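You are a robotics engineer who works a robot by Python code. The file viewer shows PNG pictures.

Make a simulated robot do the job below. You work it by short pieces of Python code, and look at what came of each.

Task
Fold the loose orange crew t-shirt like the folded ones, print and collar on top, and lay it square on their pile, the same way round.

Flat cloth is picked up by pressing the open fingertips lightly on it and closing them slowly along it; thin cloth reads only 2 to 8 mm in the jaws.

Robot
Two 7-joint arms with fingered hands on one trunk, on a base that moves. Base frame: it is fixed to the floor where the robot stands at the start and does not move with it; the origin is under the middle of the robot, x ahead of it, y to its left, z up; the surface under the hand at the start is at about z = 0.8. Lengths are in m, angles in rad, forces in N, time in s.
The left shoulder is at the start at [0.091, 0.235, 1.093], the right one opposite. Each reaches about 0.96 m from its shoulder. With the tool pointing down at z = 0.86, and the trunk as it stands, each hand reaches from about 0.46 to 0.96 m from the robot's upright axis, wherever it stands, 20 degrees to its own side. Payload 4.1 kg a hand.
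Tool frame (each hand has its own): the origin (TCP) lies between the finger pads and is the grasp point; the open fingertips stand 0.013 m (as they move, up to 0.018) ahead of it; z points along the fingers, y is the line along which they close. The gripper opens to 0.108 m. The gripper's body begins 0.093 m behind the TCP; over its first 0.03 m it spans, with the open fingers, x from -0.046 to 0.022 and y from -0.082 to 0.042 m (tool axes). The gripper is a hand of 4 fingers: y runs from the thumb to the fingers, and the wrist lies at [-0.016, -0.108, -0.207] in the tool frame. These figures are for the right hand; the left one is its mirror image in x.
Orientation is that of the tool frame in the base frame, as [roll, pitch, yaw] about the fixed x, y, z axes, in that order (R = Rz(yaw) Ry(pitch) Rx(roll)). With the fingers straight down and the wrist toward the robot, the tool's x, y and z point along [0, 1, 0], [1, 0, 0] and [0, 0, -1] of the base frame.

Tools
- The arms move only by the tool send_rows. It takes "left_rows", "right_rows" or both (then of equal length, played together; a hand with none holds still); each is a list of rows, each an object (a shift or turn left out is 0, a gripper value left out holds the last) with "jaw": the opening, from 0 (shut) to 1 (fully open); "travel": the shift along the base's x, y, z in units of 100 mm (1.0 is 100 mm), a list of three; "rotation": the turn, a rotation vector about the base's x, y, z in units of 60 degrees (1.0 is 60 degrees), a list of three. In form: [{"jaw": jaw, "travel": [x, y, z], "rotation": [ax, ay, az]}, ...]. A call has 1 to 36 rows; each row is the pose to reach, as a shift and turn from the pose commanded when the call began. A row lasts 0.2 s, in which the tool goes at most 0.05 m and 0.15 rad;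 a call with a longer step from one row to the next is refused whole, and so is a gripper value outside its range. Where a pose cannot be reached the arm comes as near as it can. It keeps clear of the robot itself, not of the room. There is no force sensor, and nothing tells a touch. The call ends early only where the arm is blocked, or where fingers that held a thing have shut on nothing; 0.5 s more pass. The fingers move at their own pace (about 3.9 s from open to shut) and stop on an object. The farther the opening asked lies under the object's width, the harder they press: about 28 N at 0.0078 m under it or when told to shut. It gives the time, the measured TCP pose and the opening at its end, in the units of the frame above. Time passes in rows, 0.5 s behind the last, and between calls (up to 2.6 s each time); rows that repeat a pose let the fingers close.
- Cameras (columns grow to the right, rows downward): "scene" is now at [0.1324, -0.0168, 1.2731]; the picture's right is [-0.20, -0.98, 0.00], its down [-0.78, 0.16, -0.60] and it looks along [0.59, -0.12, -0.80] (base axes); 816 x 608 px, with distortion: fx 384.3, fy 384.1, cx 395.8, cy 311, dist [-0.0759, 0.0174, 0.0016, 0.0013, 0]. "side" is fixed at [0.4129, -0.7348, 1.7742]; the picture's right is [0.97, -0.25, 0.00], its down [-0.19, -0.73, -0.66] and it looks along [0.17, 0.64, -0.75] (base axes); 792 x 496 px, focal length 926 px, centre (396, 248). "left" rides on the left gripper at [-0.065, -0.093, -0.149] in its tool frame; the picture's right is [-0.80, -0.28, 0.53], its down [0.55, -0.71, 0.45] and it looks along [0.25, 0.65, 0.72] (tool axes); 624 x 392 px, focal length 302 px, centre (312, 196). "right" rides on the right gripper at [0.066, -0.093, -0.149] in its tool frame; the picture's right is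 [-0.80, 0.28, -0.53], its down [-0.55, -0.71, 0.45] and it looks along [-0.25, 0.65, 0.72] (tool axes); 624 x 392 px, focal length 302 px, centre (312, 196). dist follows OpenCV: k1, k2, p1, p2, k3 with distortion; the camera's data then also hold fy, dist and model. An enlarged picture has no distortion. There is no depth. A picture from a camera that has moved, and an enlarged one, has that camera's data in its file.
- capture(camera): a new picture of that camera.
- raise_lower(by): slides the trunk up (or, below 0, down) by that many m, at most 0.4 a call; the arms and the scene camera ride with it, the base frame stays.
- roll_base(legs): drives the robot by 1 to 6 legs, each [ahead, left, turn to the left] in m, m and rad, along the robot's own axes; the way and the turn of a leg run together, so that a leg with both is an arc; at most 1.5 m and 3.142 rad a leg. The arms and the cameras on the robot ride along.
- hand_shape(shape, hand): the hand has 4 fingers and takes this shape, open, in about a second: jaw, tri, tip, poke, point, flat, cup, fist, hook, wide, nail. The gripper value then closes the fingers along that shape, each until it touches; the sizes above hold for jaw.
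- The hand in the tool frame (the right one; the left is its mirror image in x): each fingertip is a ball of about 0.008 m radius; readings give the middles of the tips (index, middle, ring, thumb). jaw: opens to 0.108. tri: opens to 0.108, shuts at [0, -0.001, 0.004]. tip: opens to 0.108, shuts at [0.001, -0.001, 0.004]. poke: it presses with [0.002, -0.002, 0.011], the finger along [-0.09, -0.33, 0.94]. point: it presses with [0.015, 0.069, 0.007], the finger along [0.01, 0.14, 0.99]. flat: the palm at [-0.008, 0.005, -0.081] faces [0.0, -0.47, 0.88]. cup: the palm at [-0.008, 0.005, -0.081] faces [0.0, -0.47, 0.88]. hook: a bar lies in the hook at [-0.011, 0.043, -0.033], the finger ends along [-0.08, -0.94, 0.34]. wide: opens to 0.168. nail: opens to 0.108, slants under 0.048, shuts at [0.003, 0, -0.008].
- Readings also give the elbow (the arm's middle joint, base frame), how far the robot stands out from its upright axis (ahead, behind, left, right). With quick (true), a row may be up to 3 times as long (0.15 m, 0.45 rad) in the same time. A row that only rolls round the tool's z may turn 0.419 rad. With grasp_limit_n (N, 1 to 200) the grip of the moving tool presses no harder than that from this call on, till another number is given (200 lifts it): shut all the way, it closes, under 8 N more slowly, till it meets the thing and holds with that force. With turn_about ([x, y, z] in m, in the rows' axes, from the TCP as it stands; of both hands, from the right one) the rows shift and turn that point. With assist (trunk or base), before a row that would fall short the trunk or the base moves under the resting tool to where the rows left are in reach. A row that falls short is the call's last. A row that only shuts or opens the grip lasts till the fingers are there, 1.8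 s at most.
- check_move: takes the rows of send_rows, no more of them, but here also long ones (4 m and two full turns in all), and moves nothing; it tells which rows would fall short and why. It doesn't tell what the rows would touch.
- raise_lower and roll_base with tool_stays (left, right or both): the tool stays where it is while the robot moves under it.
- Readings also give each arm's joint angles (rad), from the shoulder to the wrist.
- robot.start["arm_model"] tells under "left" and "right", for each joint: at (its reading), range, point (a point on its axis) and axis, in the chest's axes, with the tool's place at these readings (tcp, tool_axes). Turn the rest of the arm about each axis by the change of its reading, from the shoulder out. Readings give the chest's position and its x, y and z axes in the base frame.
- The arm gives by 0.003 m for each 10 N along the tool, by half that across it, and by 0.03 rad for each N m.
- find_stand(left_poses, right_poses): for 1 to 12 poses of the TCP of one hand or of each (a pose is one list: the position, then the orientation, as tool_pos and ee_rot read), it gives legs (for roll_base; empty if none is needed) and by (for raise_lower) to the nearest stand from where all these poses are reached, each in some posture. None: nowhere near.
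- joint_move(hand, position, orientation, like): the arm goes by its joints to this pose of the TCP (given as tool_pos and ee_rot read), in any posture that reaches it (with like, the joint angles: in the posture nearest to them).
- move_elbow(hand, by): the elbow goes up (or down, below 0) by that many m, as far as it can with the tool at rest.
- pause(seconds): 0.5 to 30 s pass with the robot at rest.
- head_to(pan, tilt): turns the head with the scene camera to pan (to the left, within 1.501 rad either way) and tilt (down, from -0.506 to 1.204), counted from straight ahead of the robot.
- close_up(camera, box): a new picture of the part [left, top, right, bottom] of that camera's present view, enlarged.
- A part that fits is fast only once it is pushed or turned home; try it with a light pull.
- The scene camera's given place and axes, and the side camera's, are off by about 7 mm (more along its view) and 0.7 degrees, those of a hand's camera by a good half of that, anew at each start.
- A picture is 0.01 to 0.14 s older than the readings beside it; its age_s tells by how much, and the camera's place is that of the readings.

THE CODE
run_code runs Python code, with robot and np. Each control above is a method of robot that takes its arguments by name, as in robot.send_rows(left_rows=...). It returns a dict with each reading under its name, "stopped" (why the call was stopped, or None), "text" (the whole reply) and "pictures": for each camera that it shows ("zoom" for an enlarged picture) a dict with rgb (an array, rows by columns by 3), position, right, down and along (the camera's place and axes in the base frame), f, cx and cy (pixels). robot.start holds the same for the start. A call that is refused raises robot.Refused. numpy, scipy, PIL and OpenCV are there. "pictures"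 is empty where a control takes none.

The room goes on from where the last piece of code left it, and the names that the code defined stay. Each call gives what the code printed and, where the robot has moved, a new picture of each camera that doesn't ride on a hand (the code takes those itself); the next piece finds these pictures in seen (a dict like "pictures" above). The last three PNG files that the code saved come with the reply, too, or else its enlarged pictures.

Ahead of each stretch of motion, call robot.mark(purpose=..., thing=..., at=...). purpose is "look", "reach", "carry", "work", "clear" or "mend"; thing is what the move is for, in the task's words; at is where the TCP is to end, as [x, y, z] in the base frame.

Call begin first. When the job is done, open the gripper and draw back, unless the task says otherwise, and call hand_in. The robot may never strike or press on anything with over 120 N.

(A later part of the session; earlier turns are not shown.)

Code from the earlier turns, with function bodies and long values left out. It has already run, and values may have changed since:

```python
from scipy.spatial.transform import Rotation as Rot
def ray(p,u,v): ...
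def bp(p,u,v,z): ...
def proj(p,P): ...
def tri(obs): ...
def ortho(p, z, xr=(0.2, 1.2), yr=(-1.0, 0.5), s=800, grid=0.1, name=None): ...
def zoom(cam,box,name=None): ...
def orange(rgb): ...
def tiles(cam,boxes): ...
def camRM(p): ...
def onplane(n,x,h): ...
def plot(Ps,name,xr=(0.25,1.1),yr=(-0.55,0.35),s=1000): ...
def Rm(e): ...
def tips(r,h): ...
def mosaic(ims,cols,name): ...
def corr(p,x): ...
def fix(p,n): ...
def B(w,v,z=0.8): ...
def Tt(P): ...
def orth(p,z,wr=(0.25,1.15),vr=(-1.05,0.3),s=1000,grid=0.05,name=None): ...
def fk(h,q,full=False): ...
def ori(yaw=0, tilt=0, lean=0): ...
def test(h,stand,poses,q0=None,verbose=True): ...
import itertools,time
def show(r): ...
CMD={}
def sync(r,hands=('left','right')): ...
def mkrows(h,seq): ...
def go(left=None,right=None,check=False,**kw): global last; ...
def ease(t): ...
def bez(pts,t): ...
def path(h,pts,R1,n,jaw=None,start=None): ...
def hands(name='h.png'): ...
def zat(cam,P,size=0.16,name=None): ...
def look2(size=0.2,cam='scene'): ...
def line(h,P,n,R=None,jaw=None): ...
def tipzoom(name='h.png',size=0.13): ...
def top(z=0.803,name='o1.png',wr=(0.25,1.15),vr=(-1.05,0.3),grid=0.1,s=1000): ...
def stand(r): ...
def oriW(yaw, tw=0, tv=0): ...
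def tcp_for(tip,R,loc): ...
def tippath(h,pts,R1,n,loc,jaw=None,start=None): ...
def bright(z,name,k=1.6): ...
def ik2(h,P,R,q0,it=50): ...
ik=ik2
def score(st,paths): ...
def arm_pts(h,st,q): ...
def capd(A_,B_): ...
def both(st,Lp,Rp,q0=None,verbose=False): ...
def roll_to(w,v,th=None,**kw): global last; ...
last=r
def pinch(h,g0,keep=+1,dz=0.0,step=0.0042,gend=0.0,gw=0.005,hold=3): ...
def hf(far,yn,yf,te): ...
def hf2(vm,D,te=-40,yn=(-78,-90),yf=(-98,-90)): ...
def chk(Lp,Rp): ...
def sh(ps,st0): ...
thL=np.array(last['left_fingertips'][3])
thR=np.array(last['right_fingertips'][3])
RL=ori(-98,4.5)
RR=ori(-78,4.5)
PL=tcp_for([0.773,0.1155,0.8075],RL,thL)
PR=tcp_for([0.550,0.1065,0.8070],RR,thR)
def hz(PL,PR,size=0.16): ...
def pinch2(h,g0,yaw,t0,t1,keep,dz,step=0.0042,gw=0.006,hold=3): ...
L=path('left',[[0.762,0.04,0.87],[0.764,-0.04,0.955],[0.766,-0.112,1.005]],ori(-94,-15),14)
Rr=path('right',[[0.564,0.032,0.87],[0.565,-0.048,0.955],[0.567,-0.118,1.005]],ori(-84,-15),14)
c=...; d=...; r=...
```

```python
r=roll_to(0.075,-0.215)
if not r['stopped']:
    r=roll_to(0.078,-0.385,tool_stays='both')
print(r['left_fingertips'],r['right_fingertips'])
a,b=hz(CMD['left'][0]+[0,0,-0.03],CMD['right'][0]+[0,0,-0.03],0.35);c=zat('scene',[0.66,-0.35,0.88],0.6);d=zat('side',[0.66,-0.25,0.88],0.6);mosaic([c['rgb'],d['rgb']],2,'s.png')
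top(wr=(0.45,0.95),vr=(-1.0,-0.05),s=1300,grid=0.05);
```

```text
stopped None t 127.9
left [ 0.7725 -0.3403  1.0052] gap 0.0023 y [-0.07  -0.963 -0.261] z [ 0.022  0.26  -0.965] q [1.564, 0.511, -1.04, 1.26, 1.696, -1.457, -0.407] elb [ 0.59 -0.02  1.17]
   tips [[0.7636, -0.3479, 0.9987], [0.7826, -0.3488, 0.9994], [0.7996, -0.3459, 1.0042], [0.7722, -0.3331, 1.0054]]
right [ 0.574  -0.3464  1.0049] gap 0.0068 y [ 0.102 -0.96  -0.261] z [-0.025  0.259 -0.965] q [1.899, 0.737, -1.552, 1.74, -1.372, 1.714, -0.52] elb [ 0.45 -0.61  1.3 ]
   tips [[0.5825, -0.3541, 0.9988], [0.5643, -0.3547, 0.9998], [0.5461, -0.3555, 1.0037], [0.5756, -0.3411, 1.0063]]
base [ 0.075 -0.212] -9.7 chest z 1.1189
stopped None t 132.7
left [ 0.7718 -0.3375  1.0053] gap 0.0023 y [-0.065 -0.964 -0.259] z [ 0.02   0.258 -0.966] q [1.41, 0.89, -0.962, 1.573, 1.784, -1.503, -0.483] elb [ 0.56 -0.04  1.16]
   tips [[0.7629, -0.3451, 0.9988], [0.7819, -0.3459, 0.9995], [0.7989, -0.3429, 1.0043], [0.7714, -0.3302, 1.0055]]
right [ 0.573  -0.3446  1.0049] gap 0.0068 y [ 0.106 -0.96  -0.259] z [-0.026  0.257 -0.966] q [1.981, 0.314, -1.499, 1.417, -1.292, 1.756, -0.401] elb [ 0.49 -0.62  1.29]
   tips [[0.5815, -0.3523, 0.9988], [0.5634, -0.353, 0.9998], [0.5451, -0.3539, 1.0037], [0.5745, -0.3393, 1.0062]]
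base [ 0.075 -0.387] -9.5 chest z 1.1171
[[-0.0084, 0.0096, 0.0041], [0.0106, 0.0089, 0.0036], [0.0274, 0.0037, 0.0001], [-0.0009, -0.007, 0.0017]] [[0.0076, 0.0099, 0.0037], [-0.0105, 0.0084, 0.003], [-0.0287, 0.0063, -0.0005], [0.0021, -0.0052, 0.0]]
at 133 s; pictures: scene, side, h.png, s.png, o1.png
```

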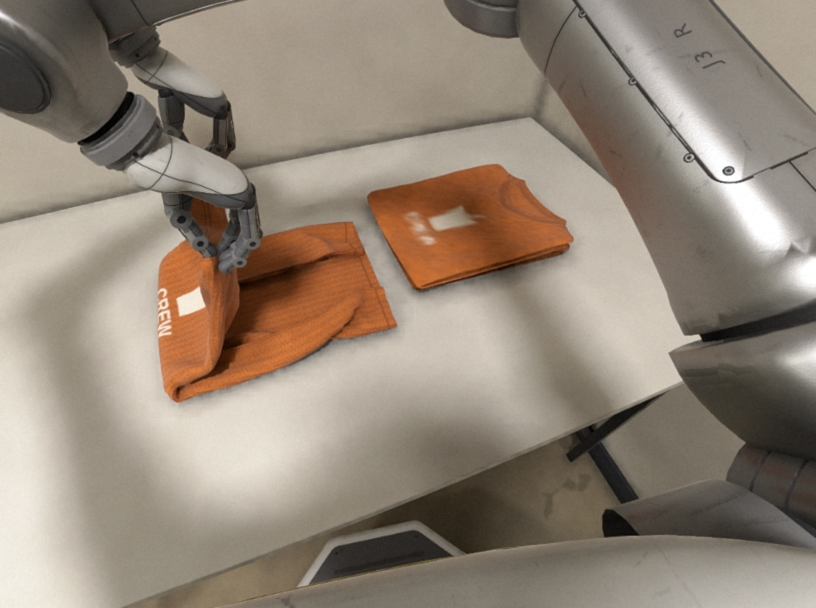

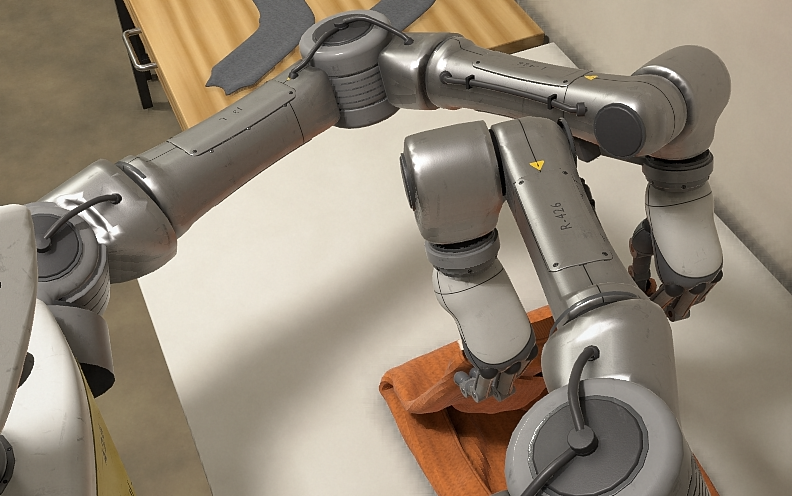

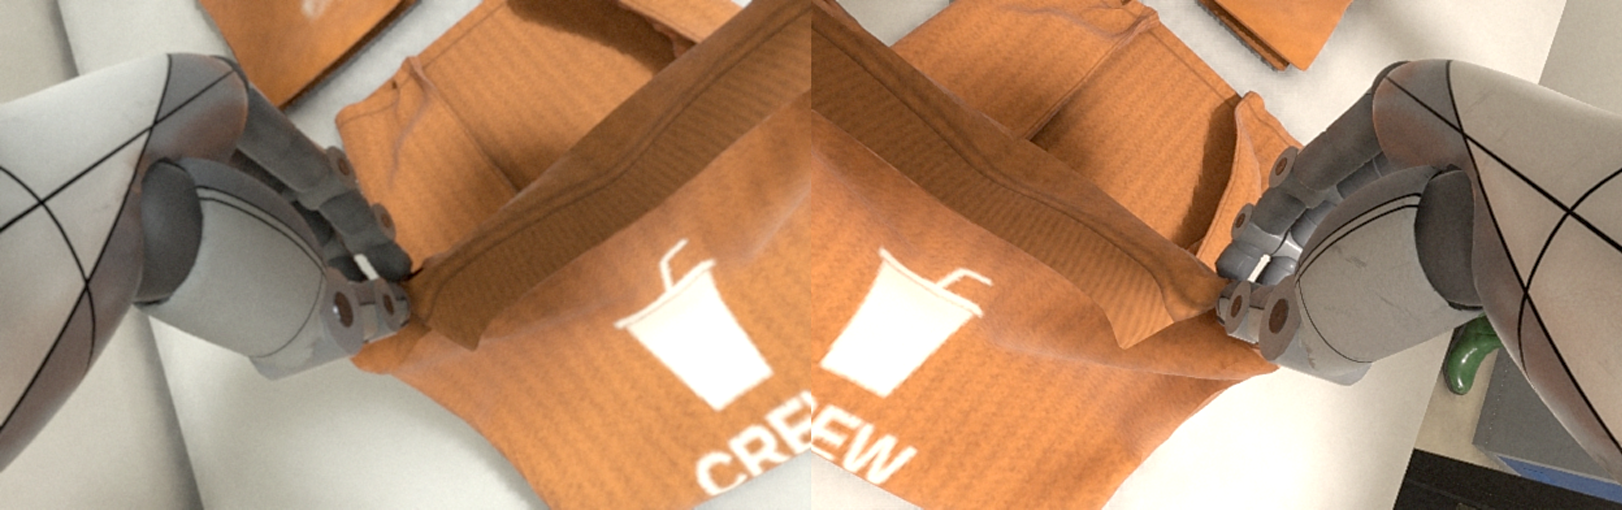

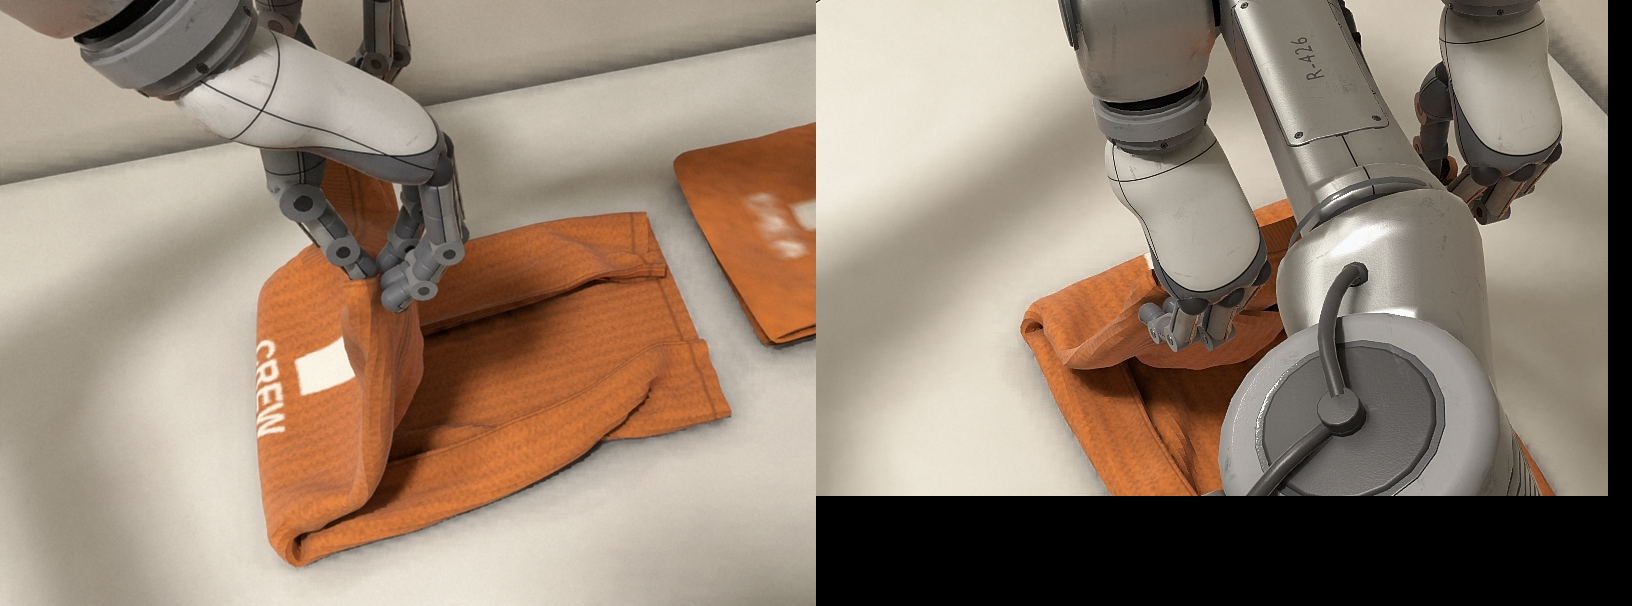

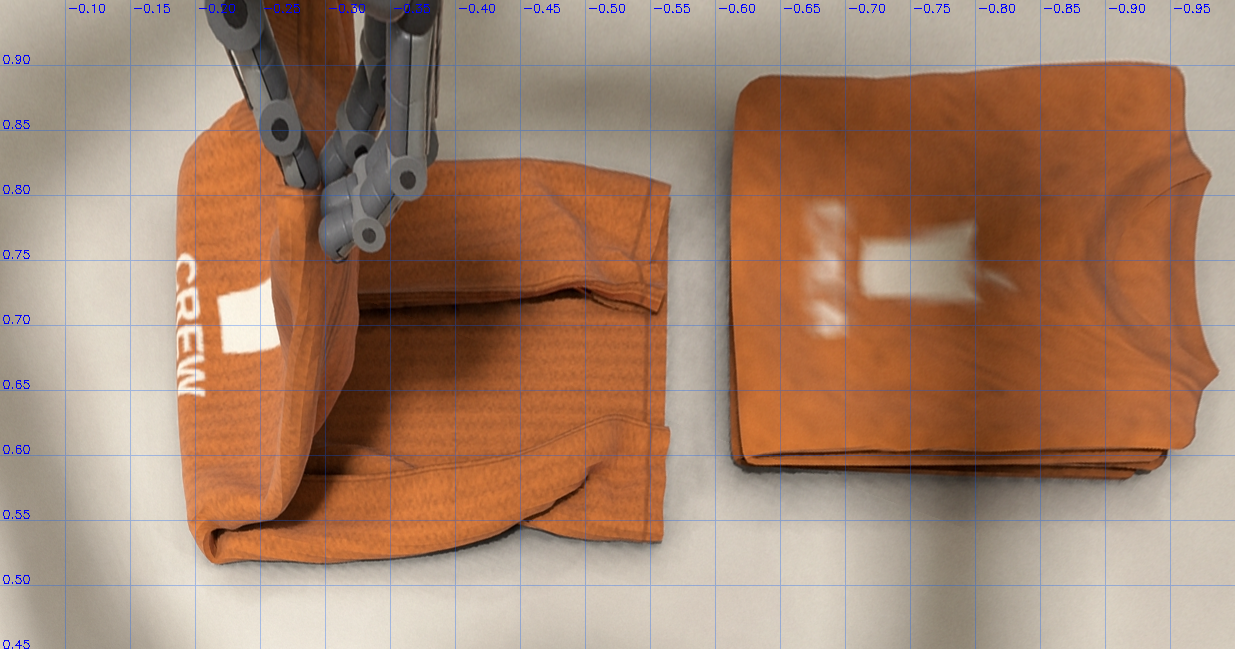

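```python
L=path('left',[[0.772,-0.41,0.985],[0.773,-0.48,0.92],[0.773,-0.518,0.858]],ori(-88,-40),14)
Rr=path('right',[[0.573,-0.415,0.985],[0.573,-0.482,0.92],[0.573,-0.518,0.858]],ori(-90,-40),14)
c=go(L,Rr,check=True)
if 'every row is in reach' in c['text']:
    r=go(L,Rr);print(r['left_fingertips'],r['right_fingertips'])
    a,b=hz(CMD['left'][0]+[0,0,-0.01],CMD['right'][0]+[0,0,-0.01],0.3);c=zat('scene',[0.66,-0.42,0.83],0.5,'s.png')
    top(wr=(0.45,0.95),vr=(-1.0,-0.05),s=1300,grid=0.05);
```

```text
every row is in reach
left fingertips at the last pose, as now bent (base frame): [[0.842, -0.386, 0.849], [0.861, -0.382, 0.849], [0.878, -0.377, 0.855], [0.848, -0.373, 0.861]]
right fingertips at the last pose, as now bent (base frame): [[0.662, -0.417, 0.848], [0.644, -0.42, 0.85], [0.626, -0.423, 0.854], [0.654, -0.409, 0.86]]
stopped None t 136.1
left [ 0.7733 -0.5198  0.8585] gap 0.0 y [ 0.026 -0.763 -0.645] z [-0.022  0.645 -0.764] q [1.538, 0.185, -1.311, 0.894, 1.518, -1.55, -0.375] elb [ 0.57 -0.3   1.11]
   tips [[0.7641, -0.5228, 0.8486], [0.7824, -0.5233, 0.8504], [0.8008, -0.5207, 0.8565], [0.7722, -0.5131, 0.8607]]
right [ 0.5721 -0.5196  0.8577] gap 0.0068 y [-0.001 -0.766 -0.643] z [ 0.002  0.643 -0.766] q [1.496, 0.874, -1.511, 1.845, -1.517, 1.271, -0.482] elb [ 0.43 -0.87  1.17]
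   tips [[0.5797, -0.5248, 0.8485], [0.5616, -0.5241, 0.85], [0.5434, -0.5247, 0.854], [0.5742, -0.5156, 0.861]]
base [ 0.075 -0.387] -9.5 chest z 1.118
[[-0.0093, 0.0084, 0.0058], [0.0089, 0.0081, 0.0038], [0.0274, 0.0027, 0.0004], [-0.0009, -0.0066, 0.0027]] [[0.0076, 0.0099, 0.0037], [-0.0105, 0.0084, 0.003], [-0.0287, 0.0063, -0.0005], [0.0021, -0.0052, 0.0]]
at 136 s; pictures: scene, side, h.png, s.png, o1.png
```

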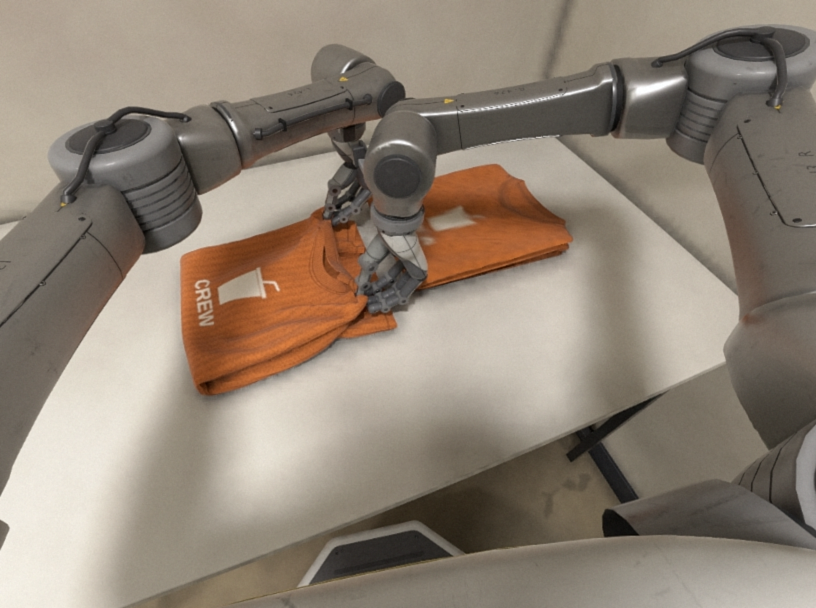

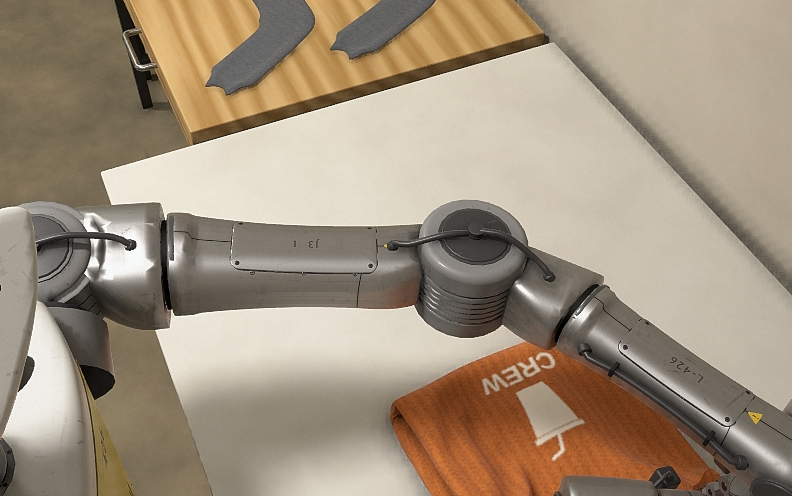

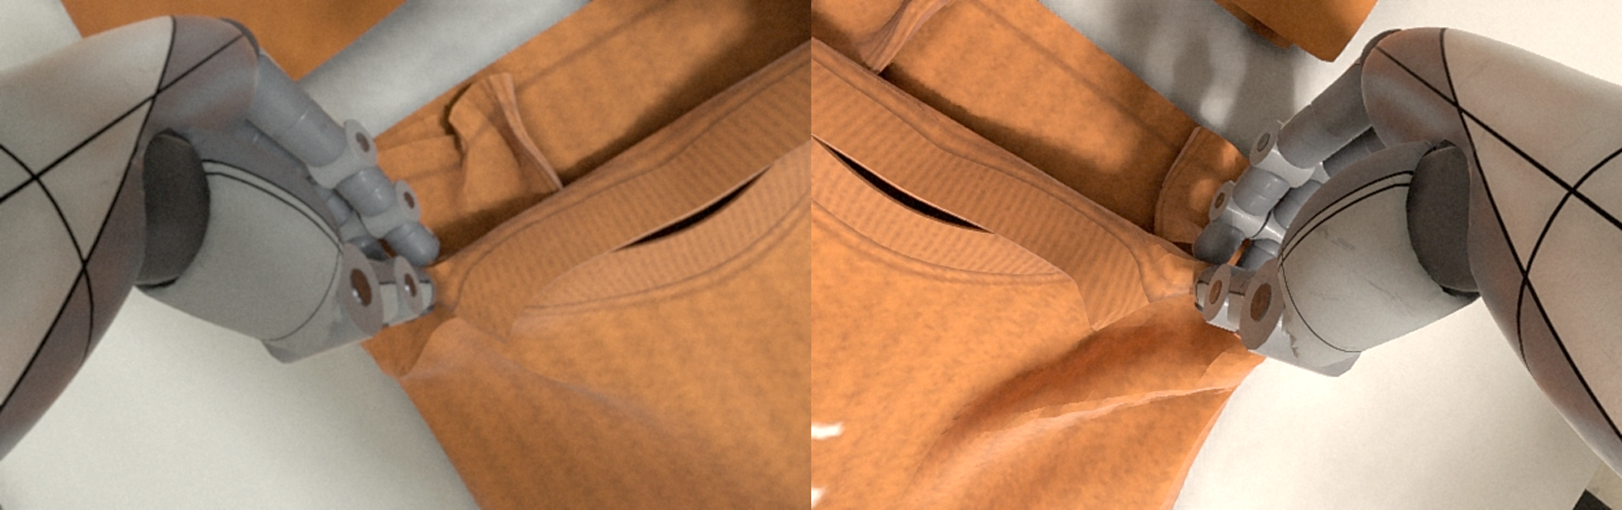

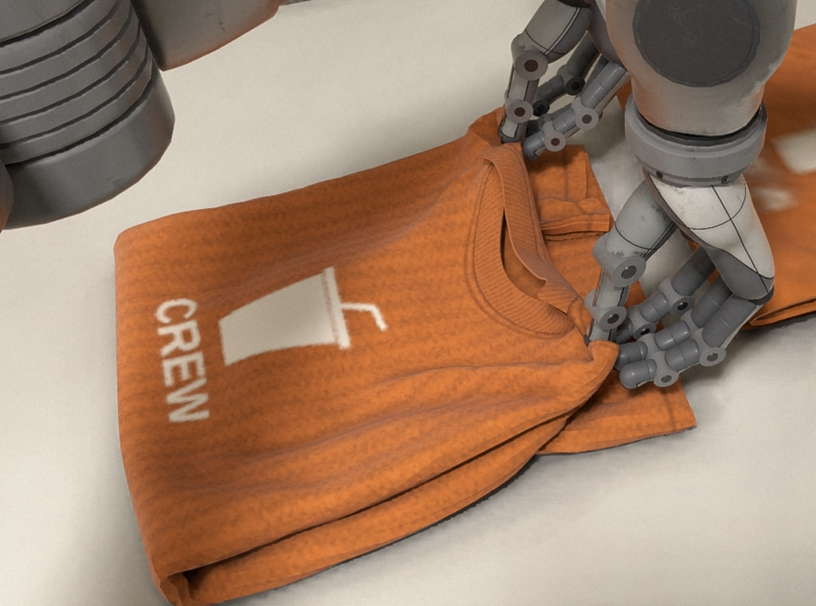

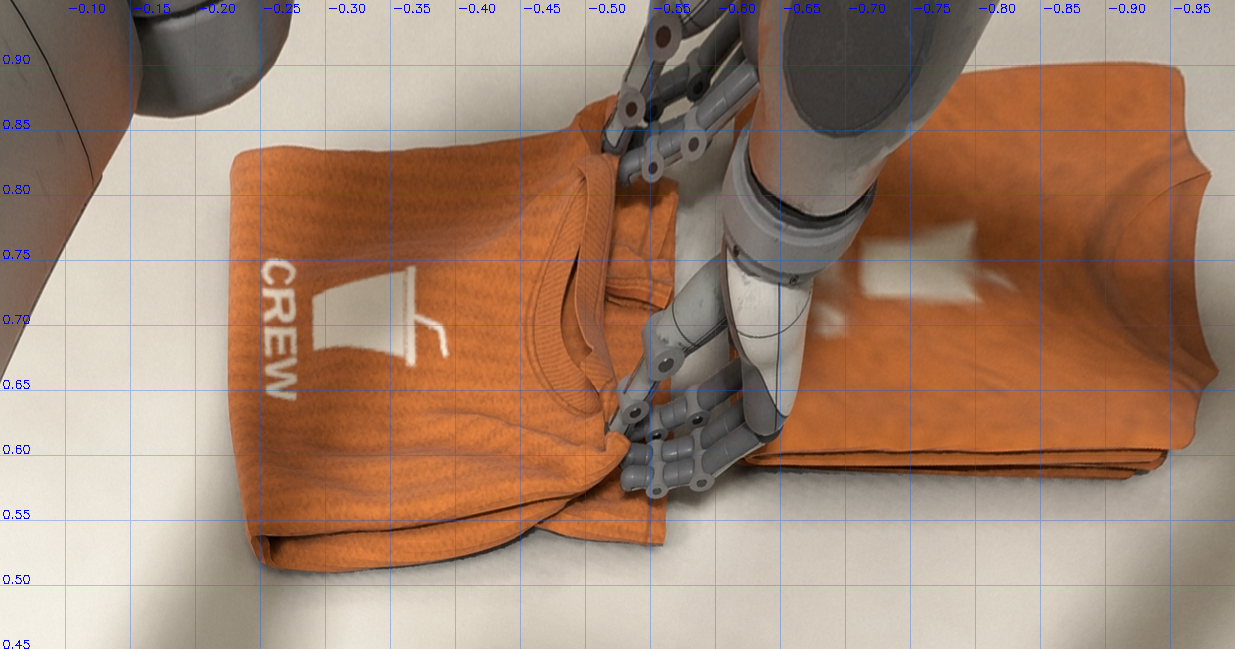

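```python
robot.mark(purpose='clear',thing='shoulders of the loose orange t-shirt (let go)',at=B(0.773,-0.535,0.855).tolist())
L=path('left',[[0.772,-0.536,0.852]],ori(-88,-28),7,jaw=0.36)
Rr=path('right',[[0.573,-0.536,0.852]],ori(-90,-28),7,jaw=0.36)
r=go(L,Rr)
a,b=hz([0.75,-0.53,0.83],[0.59,-0.53,0.83],0.3);c=zat('scene',[0.66,-0.48,0.83],0.36,'s.png')
top(wr=(0.45,0.95),vr=(-1.0,-0.05),s=1300,grid=0.05);
```

```text
stopped None t 137.9
left [ 0.7722 -0.5382  0.8522] gap 0.0386 y [ 0.027 -0.881 -0.473] z [-0.012  0.473 -0.881] q [1.473, 0.283, -1.23, 1.065, 1.508, -1.41, -0.33] elb [ 0.58 -0.26  1.1 ]
   tips [[0.7635, -0.5596, 0.8361], [0.783, -0.5604, 0.836], [0.8007, -0.561, 0.8397], [0.7733, -0.5119, 0.8628]]
right [ 0.5729 -0.5374  0.8519] gap 0.0369 y [-0.    -0.881 -0.473] z [ 0.006  0.473 -0.881] q [1.576, 0.803, -1.578, 1.824, -1.564, 1.412, -0.405] elb [ 0.45 -0.84  1.19]
   tips [[0.5813, -0.5583, 0.8351], [0.5624, -0.5594, 0.8352], [0.5447, -0.5613, 0.8396], [0.5705, -0.5108, 0.863]]
base [ 0.075 -0.387] -9.5 chest z 1.118
at 138 s; pictures: scene, side, h.png, s.png, o1.png
```

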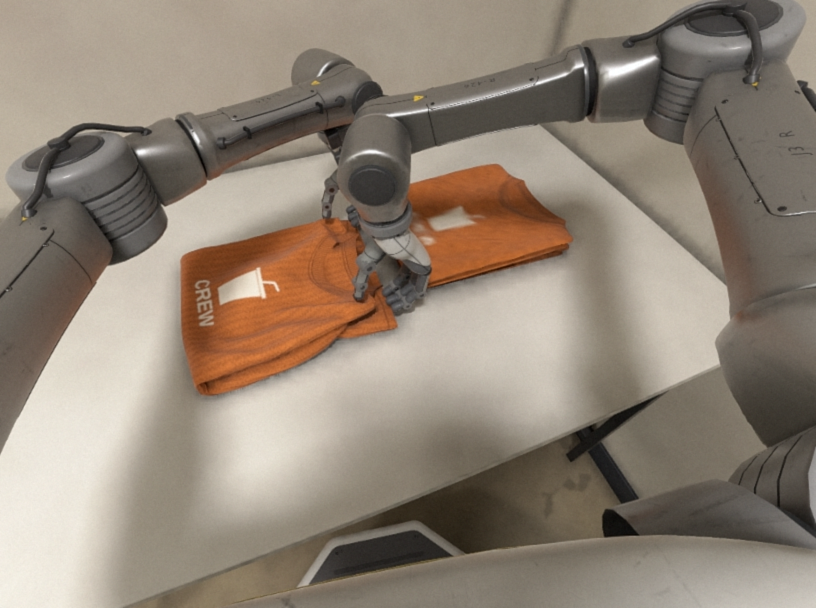

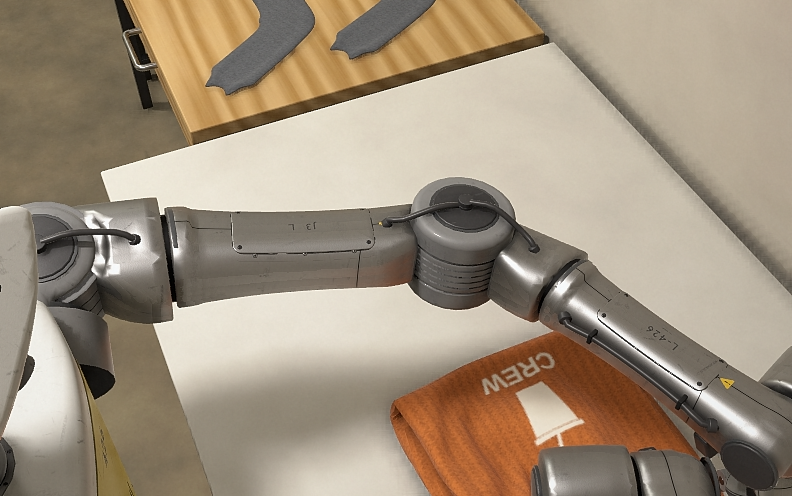

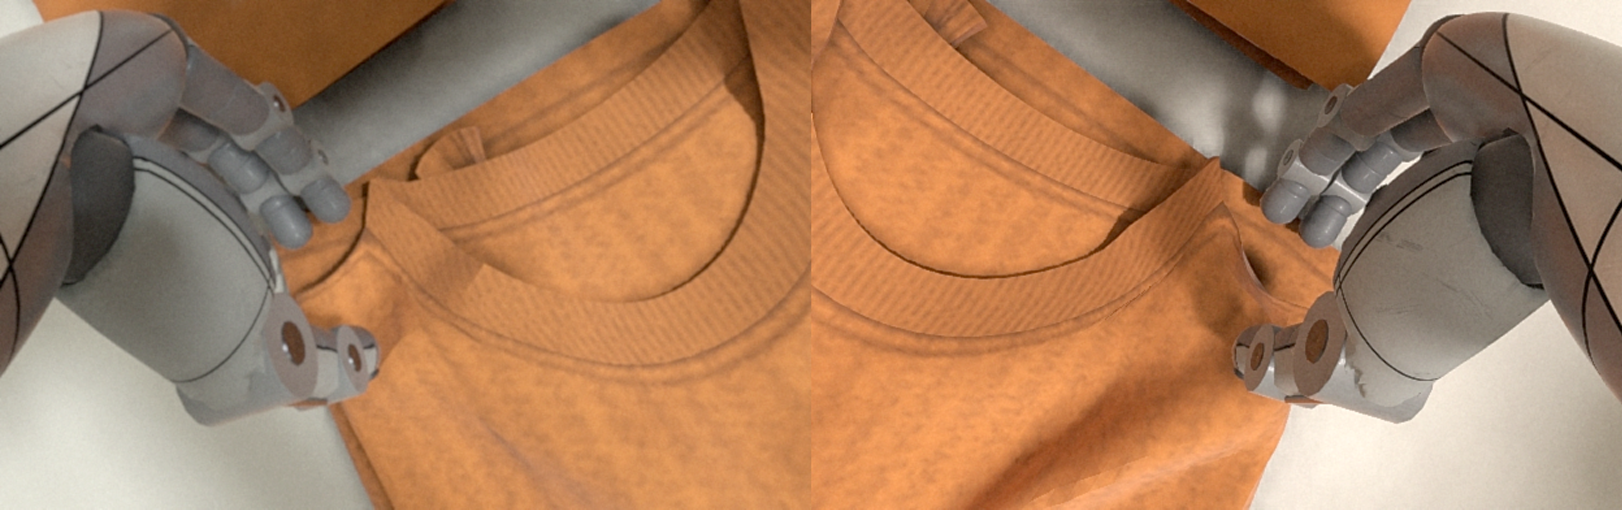

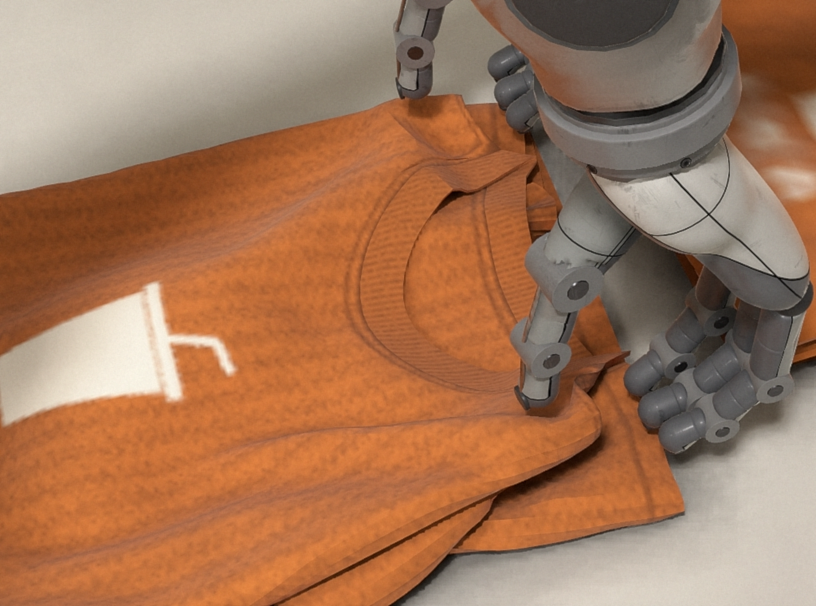

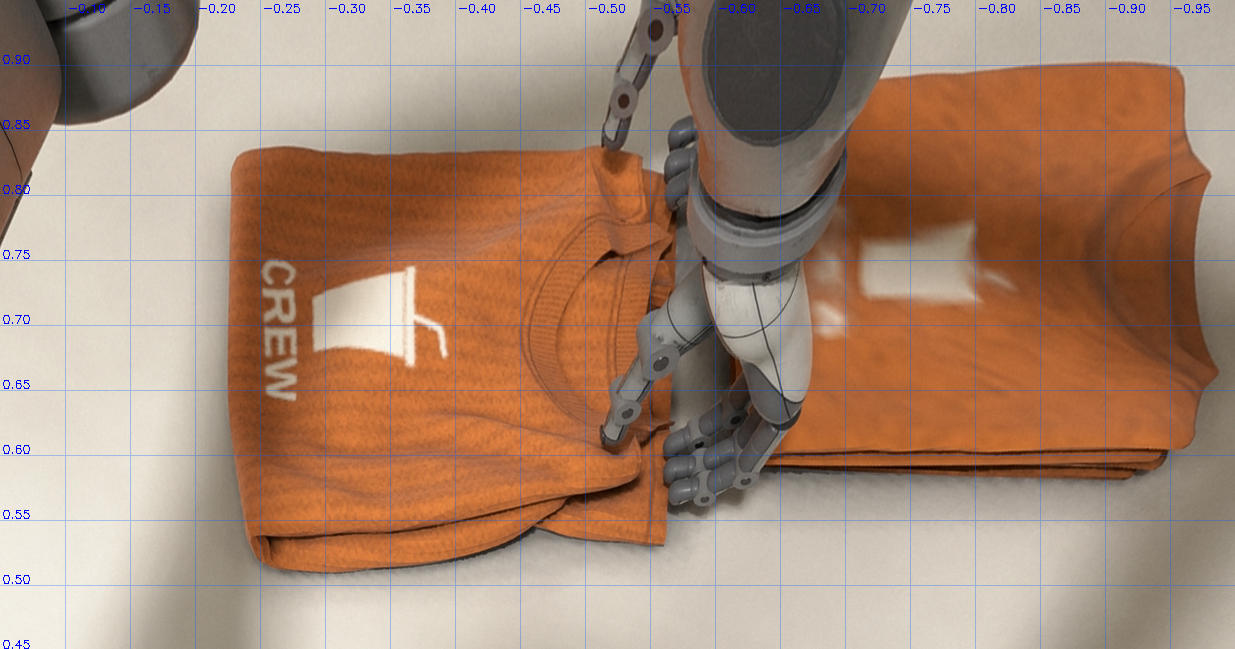

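```python
def carry(wn,wf):
    K=[(0,-0.528,0.816,-7),(0,-0.495,0.82,-15),(0.01,-0.50,0.98,-10),(0.035,-0.56,1.11,-5),(0.052,-0.63,1.11,0),(0.052,-0.76,0.99,5),(0.052,-0.87,0.865,12),(0.052,-0.91,0.93,8)]
    return [([wf+d,v,z],ori(-90,t)) for d,v,z,t in K],[([wn+d,v,z],ori(-90,t)) for d,v,z,t in K]
Lp,Rp=carry(0.577,0.775)
Qn={h:np.array(last[h+'_joint angles']) for h in('left','right')}
def wallv(st,Rp):
    w,v,th,dz=st;Rs=Rot.from_euler('z',th,degrees=True).as_matrix();c=np.array([w,v,1.0776+dz])+Rs@[0.004,0,0];q=Qn['right'];m=9
    for P,R in Rp:
        q,e,_=ik('right',Rs.T@(np.array(P)-c),Rs.T@R,q,it=36);m=min(m,min(min(a[1],b[1])-rr for a,b,rr in arm_pts('right',st,q)))
    return round(m,2)
out=[];t=time.time()
for st in itertools.product([0.04,0.075],[-0.39,-0.46,-0.53,-0.6],[-45,-35,-25,-15],[0.04,0.12,0.2]):
    a=both(st,Lp,Rp,Qn)
    if a[0]<0.01: out.append((np.array(a).tolist(),st,wallv(st,Rp)))
print(time.time()-t)
for x in sorted(out,key=lambda x:-x[0][1])[:20]: print(x)
```

```text
15.039542436599731
([0.0, 0.25, 0.016, 0.917], (0.075, -0.53, -25, 0.04), np.float64(-1.0))
([0.0, 0.23, 0.016, 0.917], (0.075, -0.46, -35, 0.04), np.float64(-0.95))
([0.0, 0.22, 0.016, 0.917], (0.075, -0.6, -15, 0.04), np.float64(-1.04))
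([0.0, 0.19, 0.016, 0.917], (0.075, -0.39, -45, 0.04), np.float64(-0.94))
([0.003, 0.19, 0.013, 0.917], (0.075, -0.6, -15, 0.12), np.float64(-1.04))
([0.0, 0.17, 0.016, 0.917], (0.075, -0.53, -25, 0.12), np.float64(-1.01))
([0.0, 0.15, 0.016, 0.917], (0.075, -0.46, -35, 0.12), np.float64(-0.96))
([0.002, 0.11, 0.014, 0.917], (0.075, -0.39, -45, 0.12), np.float64(-0.94))
([0.0, 0.07, 0.016, 0.917], (0.075, -0.6, -25, 0.04), np.float64(-1.02))
([0.0, 0.06, 0.016, 0.917], (0.075, -0.53, -35, 0.04), np.float64(-0.98))
([0.0, 0.04, 0.016, 0.917], (0.075, -0.46, -45, 0.04), np.float64(-0.94))
([0.003, 0.01, 0.015, 0.917], (0.04, -0.6, -25, 0.04), np.float64(-1.01))
at 138 s; pictures: none, as the robot has not moved
```

```python
def sh(ps,st0):
    st=stand(last);Rd=Rot.from_euler('z',st[2]-st0[2],degrees=True).as_matrix()
    return [(Rd@(np.array(p[0])-[st0[0],st0[1],st0[3]])+[st[0],st[1],st[3]],Rd@p[1],None) for p in ps]
dz=stand(last)[3]
for st0 in [(0.075,-0.53,-25,dz),(0.075,-0.46,-35,dz),(0.075,-0.50,-27,dz),(0.09,-0.50,-27,dz),(0.075,-0.44,-33,dz),(0.09,-0.48,-25,dz)]:
    a=[([0.775,-0.53,0.88],ori(-90,-7))],[([0.577,-0.53,0.88],ori(-90,-7))]
    print(st0,chk(sh(a[0]+Lp,st0),sh(a[1]+Rp,st0)))
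```

```text
(0.075, -0.53, -25, 0.040400000000000214) right hand would fall short: row 4, 5 (row 4: the arm would meet the robot's body; short by 0.05 m and 0.017 rad; the last pose is in reach with the trunk moved by 0.15 m; with assist the robot looks for a place from which the row
(0.075, -0.46, -35, 0.040400000000000214) right hand would fall short: row 4, 5, 6 (row 4: the arm would meet the robot's body; short by 0.117 m and 0.07 rad; the last pose is in reach with the trunk moved by 0.15 m; with assist the robot looks for a place from which the 
(0.075, -0.5, -27, 0.040400000000000214) right hand would fall short: row 5 (row 5: the arm would meet the robot's body; short by 0.021 m and 0.017 rad; the last pose is in reach with the trunk moved by 0.15 m; with assist the robot looks for a place from which the rows 
(0.09, -0.5, -27, 0.040400000000000214) every row is in reach
(0.075, -0.44, -33, 0.040400000000000214) left hand would fall short: row 9 (row 9: the arm is stretched; short by 0.021 m and 0.017 rad; no clear posture reaches the last pose from here; it does with the base 0.1 m ahead and 0.0 to the left; it does with the tool turned 
(0.09, -0.48, -25, 0.040400000000000214) left hand would fall short: row 9 (row 9: the arm is stretched; short by 0.016 m and 0.017 rad; no clear posture reaches the last pose from here; it does with the base 0.1 m ahead and 0.0 to the left; it does with the tool turned
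at 138 s; pictures: scene, side
```

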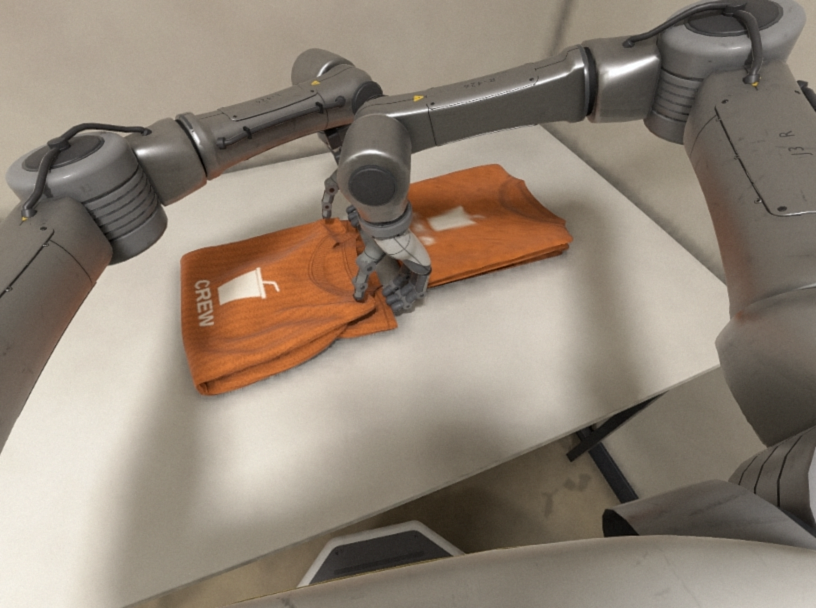

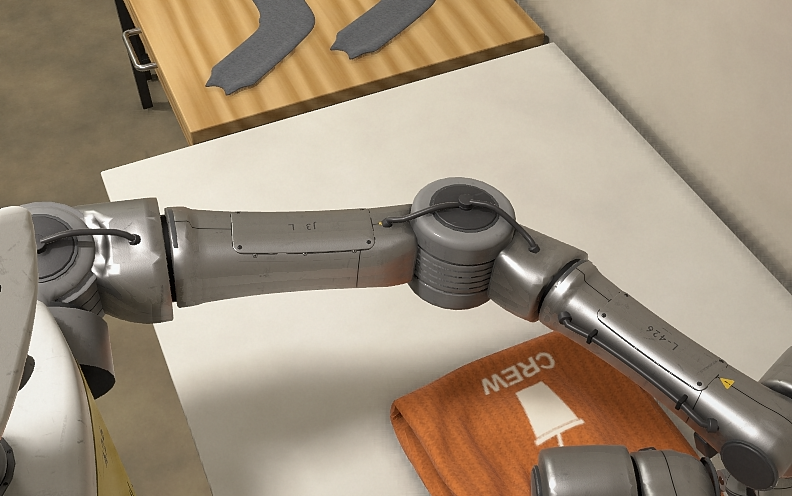

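```python
def carry(wn,wf):
    K=[(0,-0.528,0.816,-7),(0,-0.495,0.82,-15),(0.015,-0.52,0.98,-14),(0.04,-0.575,1.11,-10),(0.052,-0.63,1.11,-3),(0.052,-0.76,0.99,5),(0.052,-0.87,0.865,12),(0.052,-0.90,0.92,12)]
    return [([wf+d,v,z],ori(-90,t)) for d,v,z,t in K],[([wn+d,v,z],ori(-90,t)) for d,v,z,t in K]
Lp,Rp=carry(0.577,0.775)
for w0,v0,th,d in itertools.product([0.09],[-0.48,-0.52,-0.56],[-27,-21],[dz,0.10,0.16]):
    st0=(w0,v0,th,d)
    print(np.round(st0,2),chk(sh(a[0]+Lp,st0),sh(a[1]+Rp,st0))[:130])
```

```text
[  0.09  -0.48 -27.     0.04] every row is in reach
[  0.09  -0.48 -27.     0.1 ] every row is in reach
[  0.09  -0.48 -27.     0.16] every row is in reach
[  0.09  -0.48 -21.     0.04] left hand would fall short: row 9 (row 9: the arm is stretched; short by 0.042 m and 0.0 rad; no clear posture reaches the last po
[  0.09  -0.48 -21.     0.1 ] left hand would fall short: row 8, 9 (row 8: the arm is stretched; short by 0.014 m and 0.017 rad; no clear posture reaches the la
[  0.09  -0.48 -21.     0.16] left hand would fall short: row 8, 9 (row 8: the arm is stretched; short by 0.04 m and 0.035 rad; no clear posture reaches the las
[  0.09  -0.52 -27.     0.04] every row is in reach
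[  0.09  -0.52 -27.     0.1 ] every row is in reach
[  0.09  -0.52 -27.     0.16] every row is in reach
[  0.09  -0.52 -21.     0.04] every row is in reach
[  0.09  -0.52 -21.     0.1 ] every row is in reach
[  0.09  -0.52 -21.     0.16] every row is in reach
[  0.09  -0.56 -27.     0.04] right hand would fall short: row 1, 2, 3, 4, 5, 6 (row 1: the arm would meet the robot's body; short by 0.021 m and 0.035 rad; the
[  0.09  -0.56 -27.     0.1 ] right hand would fall short: row 1, 2, 3, 4, 5 (row 1: the arm would meet the robot's body; short by 0.021 m and 0.035 rad; the la
[  0.09  -0.56 -27.     0.16] right hand would fall short: row 1, 2, 3, 4 (row 1: the arm would meet the robot's body; short by 0.021 m and 0.035 rad; another p
[  0.09  -0.56 -21.     0.04] every row is in reach
[  0.09  -0.56 -21.     0.1 ] every row is in reach
[  0.09  -0.56 -21.     0.16] every row is in reach
at 138 s; pictures: scene, side
```

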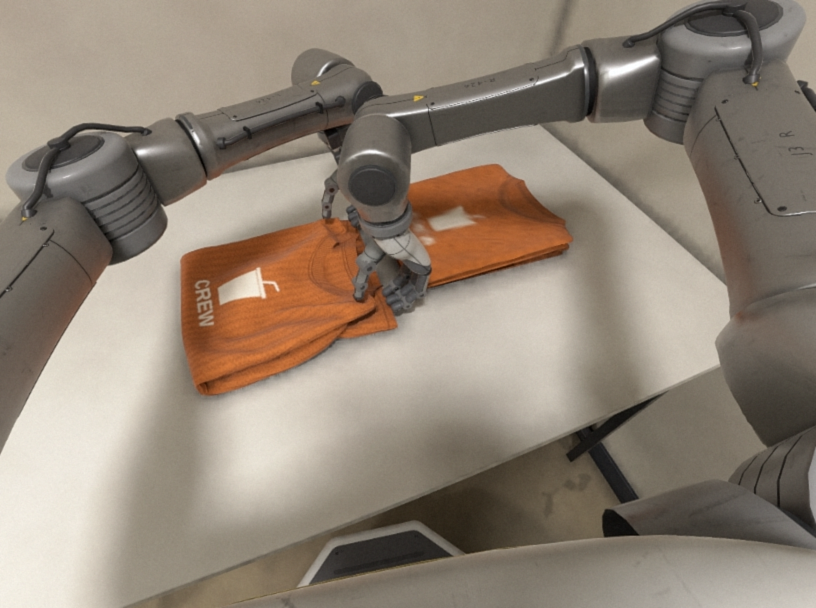

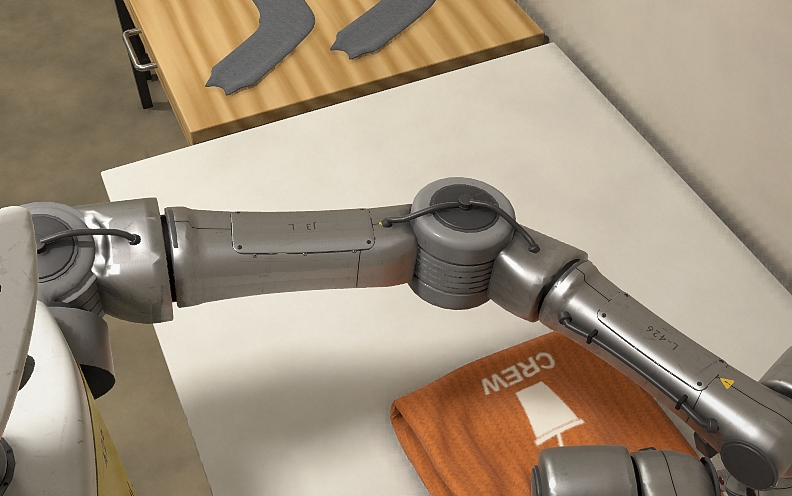

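```python
robot.mark(purpose='reach',thing='collar end of the folded orange t-shirt',at=B(0.775,-0.528,0.82).tolist())
L=path('left',[[0.773,-0.54,0.875],[0.775,-0.53,0.885]],ori(-90,-7),7,jaw=0.66)
Rr=path('right',[[0.574,-0.54,0.875],[0.577,-0.53,0.885]],ori(-90,-7),7,jaw=0.66)
r=go(L,Rr)
a0,b0=hz([0.76,-0.52,0.82],[0.59,-0.52,0.82],0.3)
st=stand(last);th=np.radians(-24-st[2]);am=np.radians(st[2])+th/2;dw,dv=0.09-st[0],-0.52-st[1];k=(th/2)/np.sin(th/2)
r=robot.roll_base(legs=[[float(k*(dw*np.cos(am)+dv*np.sin(am))),float(k*(-dw*np.sin(am)+dv*np.cos(am))),float(th)]],tool_stays='both');last=r;sync(r);show(r)
a,b=hz([0.76,-0.52,0.82],[0.59,-0.52,0.82],0.26);c=zat('scene',[0.66,-0.46,0.83],0.42,'s.png')
top(wr=(0.45,0.95),vr=(-1.0,-0.15),s=1400,grid=0.05);
```

```text
stopped None t 139.8
left [ 0.7749 -0.5309  0.8855] gap 0.0711 y [ 0.    -0.993 -0.12 ] z [ 0.003  0.12  -0.993] q [1.339, 0.494, -1.047, 1.353, 1.546, -1.213, -0.36] elb [ 0.59 -0.17  1.08]
   tips [[0.766, -0.5729, 0.8749], [0.7856, -0.5727, 0.8766], [0.8031, -0.5744, 0.8799], [0.7798, -0.4879, 0.8878]]
right [ 0.5766 -0.5311  0.8848] gap 0.0749 y [-0.003 -0.993 -0.12 ] z [-0.002  0.12  -0.993] q [1.745, 0.588, -1.662, 1.71, -1.527, 1.712, -0.312] elb [ 0.49 -0.75  1.23]
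   tips [[0.5857, -0.5735, 0.8746], [0.5667, -0.5742, 0.8741], [0.5487, -0.5742, 0.8796], [0.5714, -0.4869, 0.8866]]
base [ 0.075 -0.387] -9.5 chest z 1.118
stopped None t 143.4
left [ 0.7735 -0.5373  0.8849] gap 0.0711 y [-0.008 -0.992 -0.123] z [ 0.003  0.123 -0.992] q [1.028, 1.197, -0.923, 1.888, 1.653, -1.129, -0.305] elb [ 0.61 -0.16  1.1 ]
   tips [[0.7643, -0.5793, 0.8742], [0.7839, -0.5792, 0.8759], [0.8014, -0.5811, 0.8791], [0.7788, -0.4944, 0.8873]]
right [ 0.5757 -0.5361  0.8849] gap 0.0749 y [-0.006 -0.992 -0.125] z [-0.001  0.125 -0.992] q [1.88, -0.003, -1.562, 1.269, -1.471, 1.754, -0.403] elb [ 0.46 -0.76  1.2 ]
   tips [[0.5847, -0.5785, 0.8745], [0.5657, -0.5792, 0.8739], [0.5477, -0.5791, 0.8795], [0.5707, -0.4919, 0.887]]
base [ 0.093 -0.524] -24.2 chest z 1.1169
at 143 s; pictures: scene, side, h.png, s.png, o1.png
```

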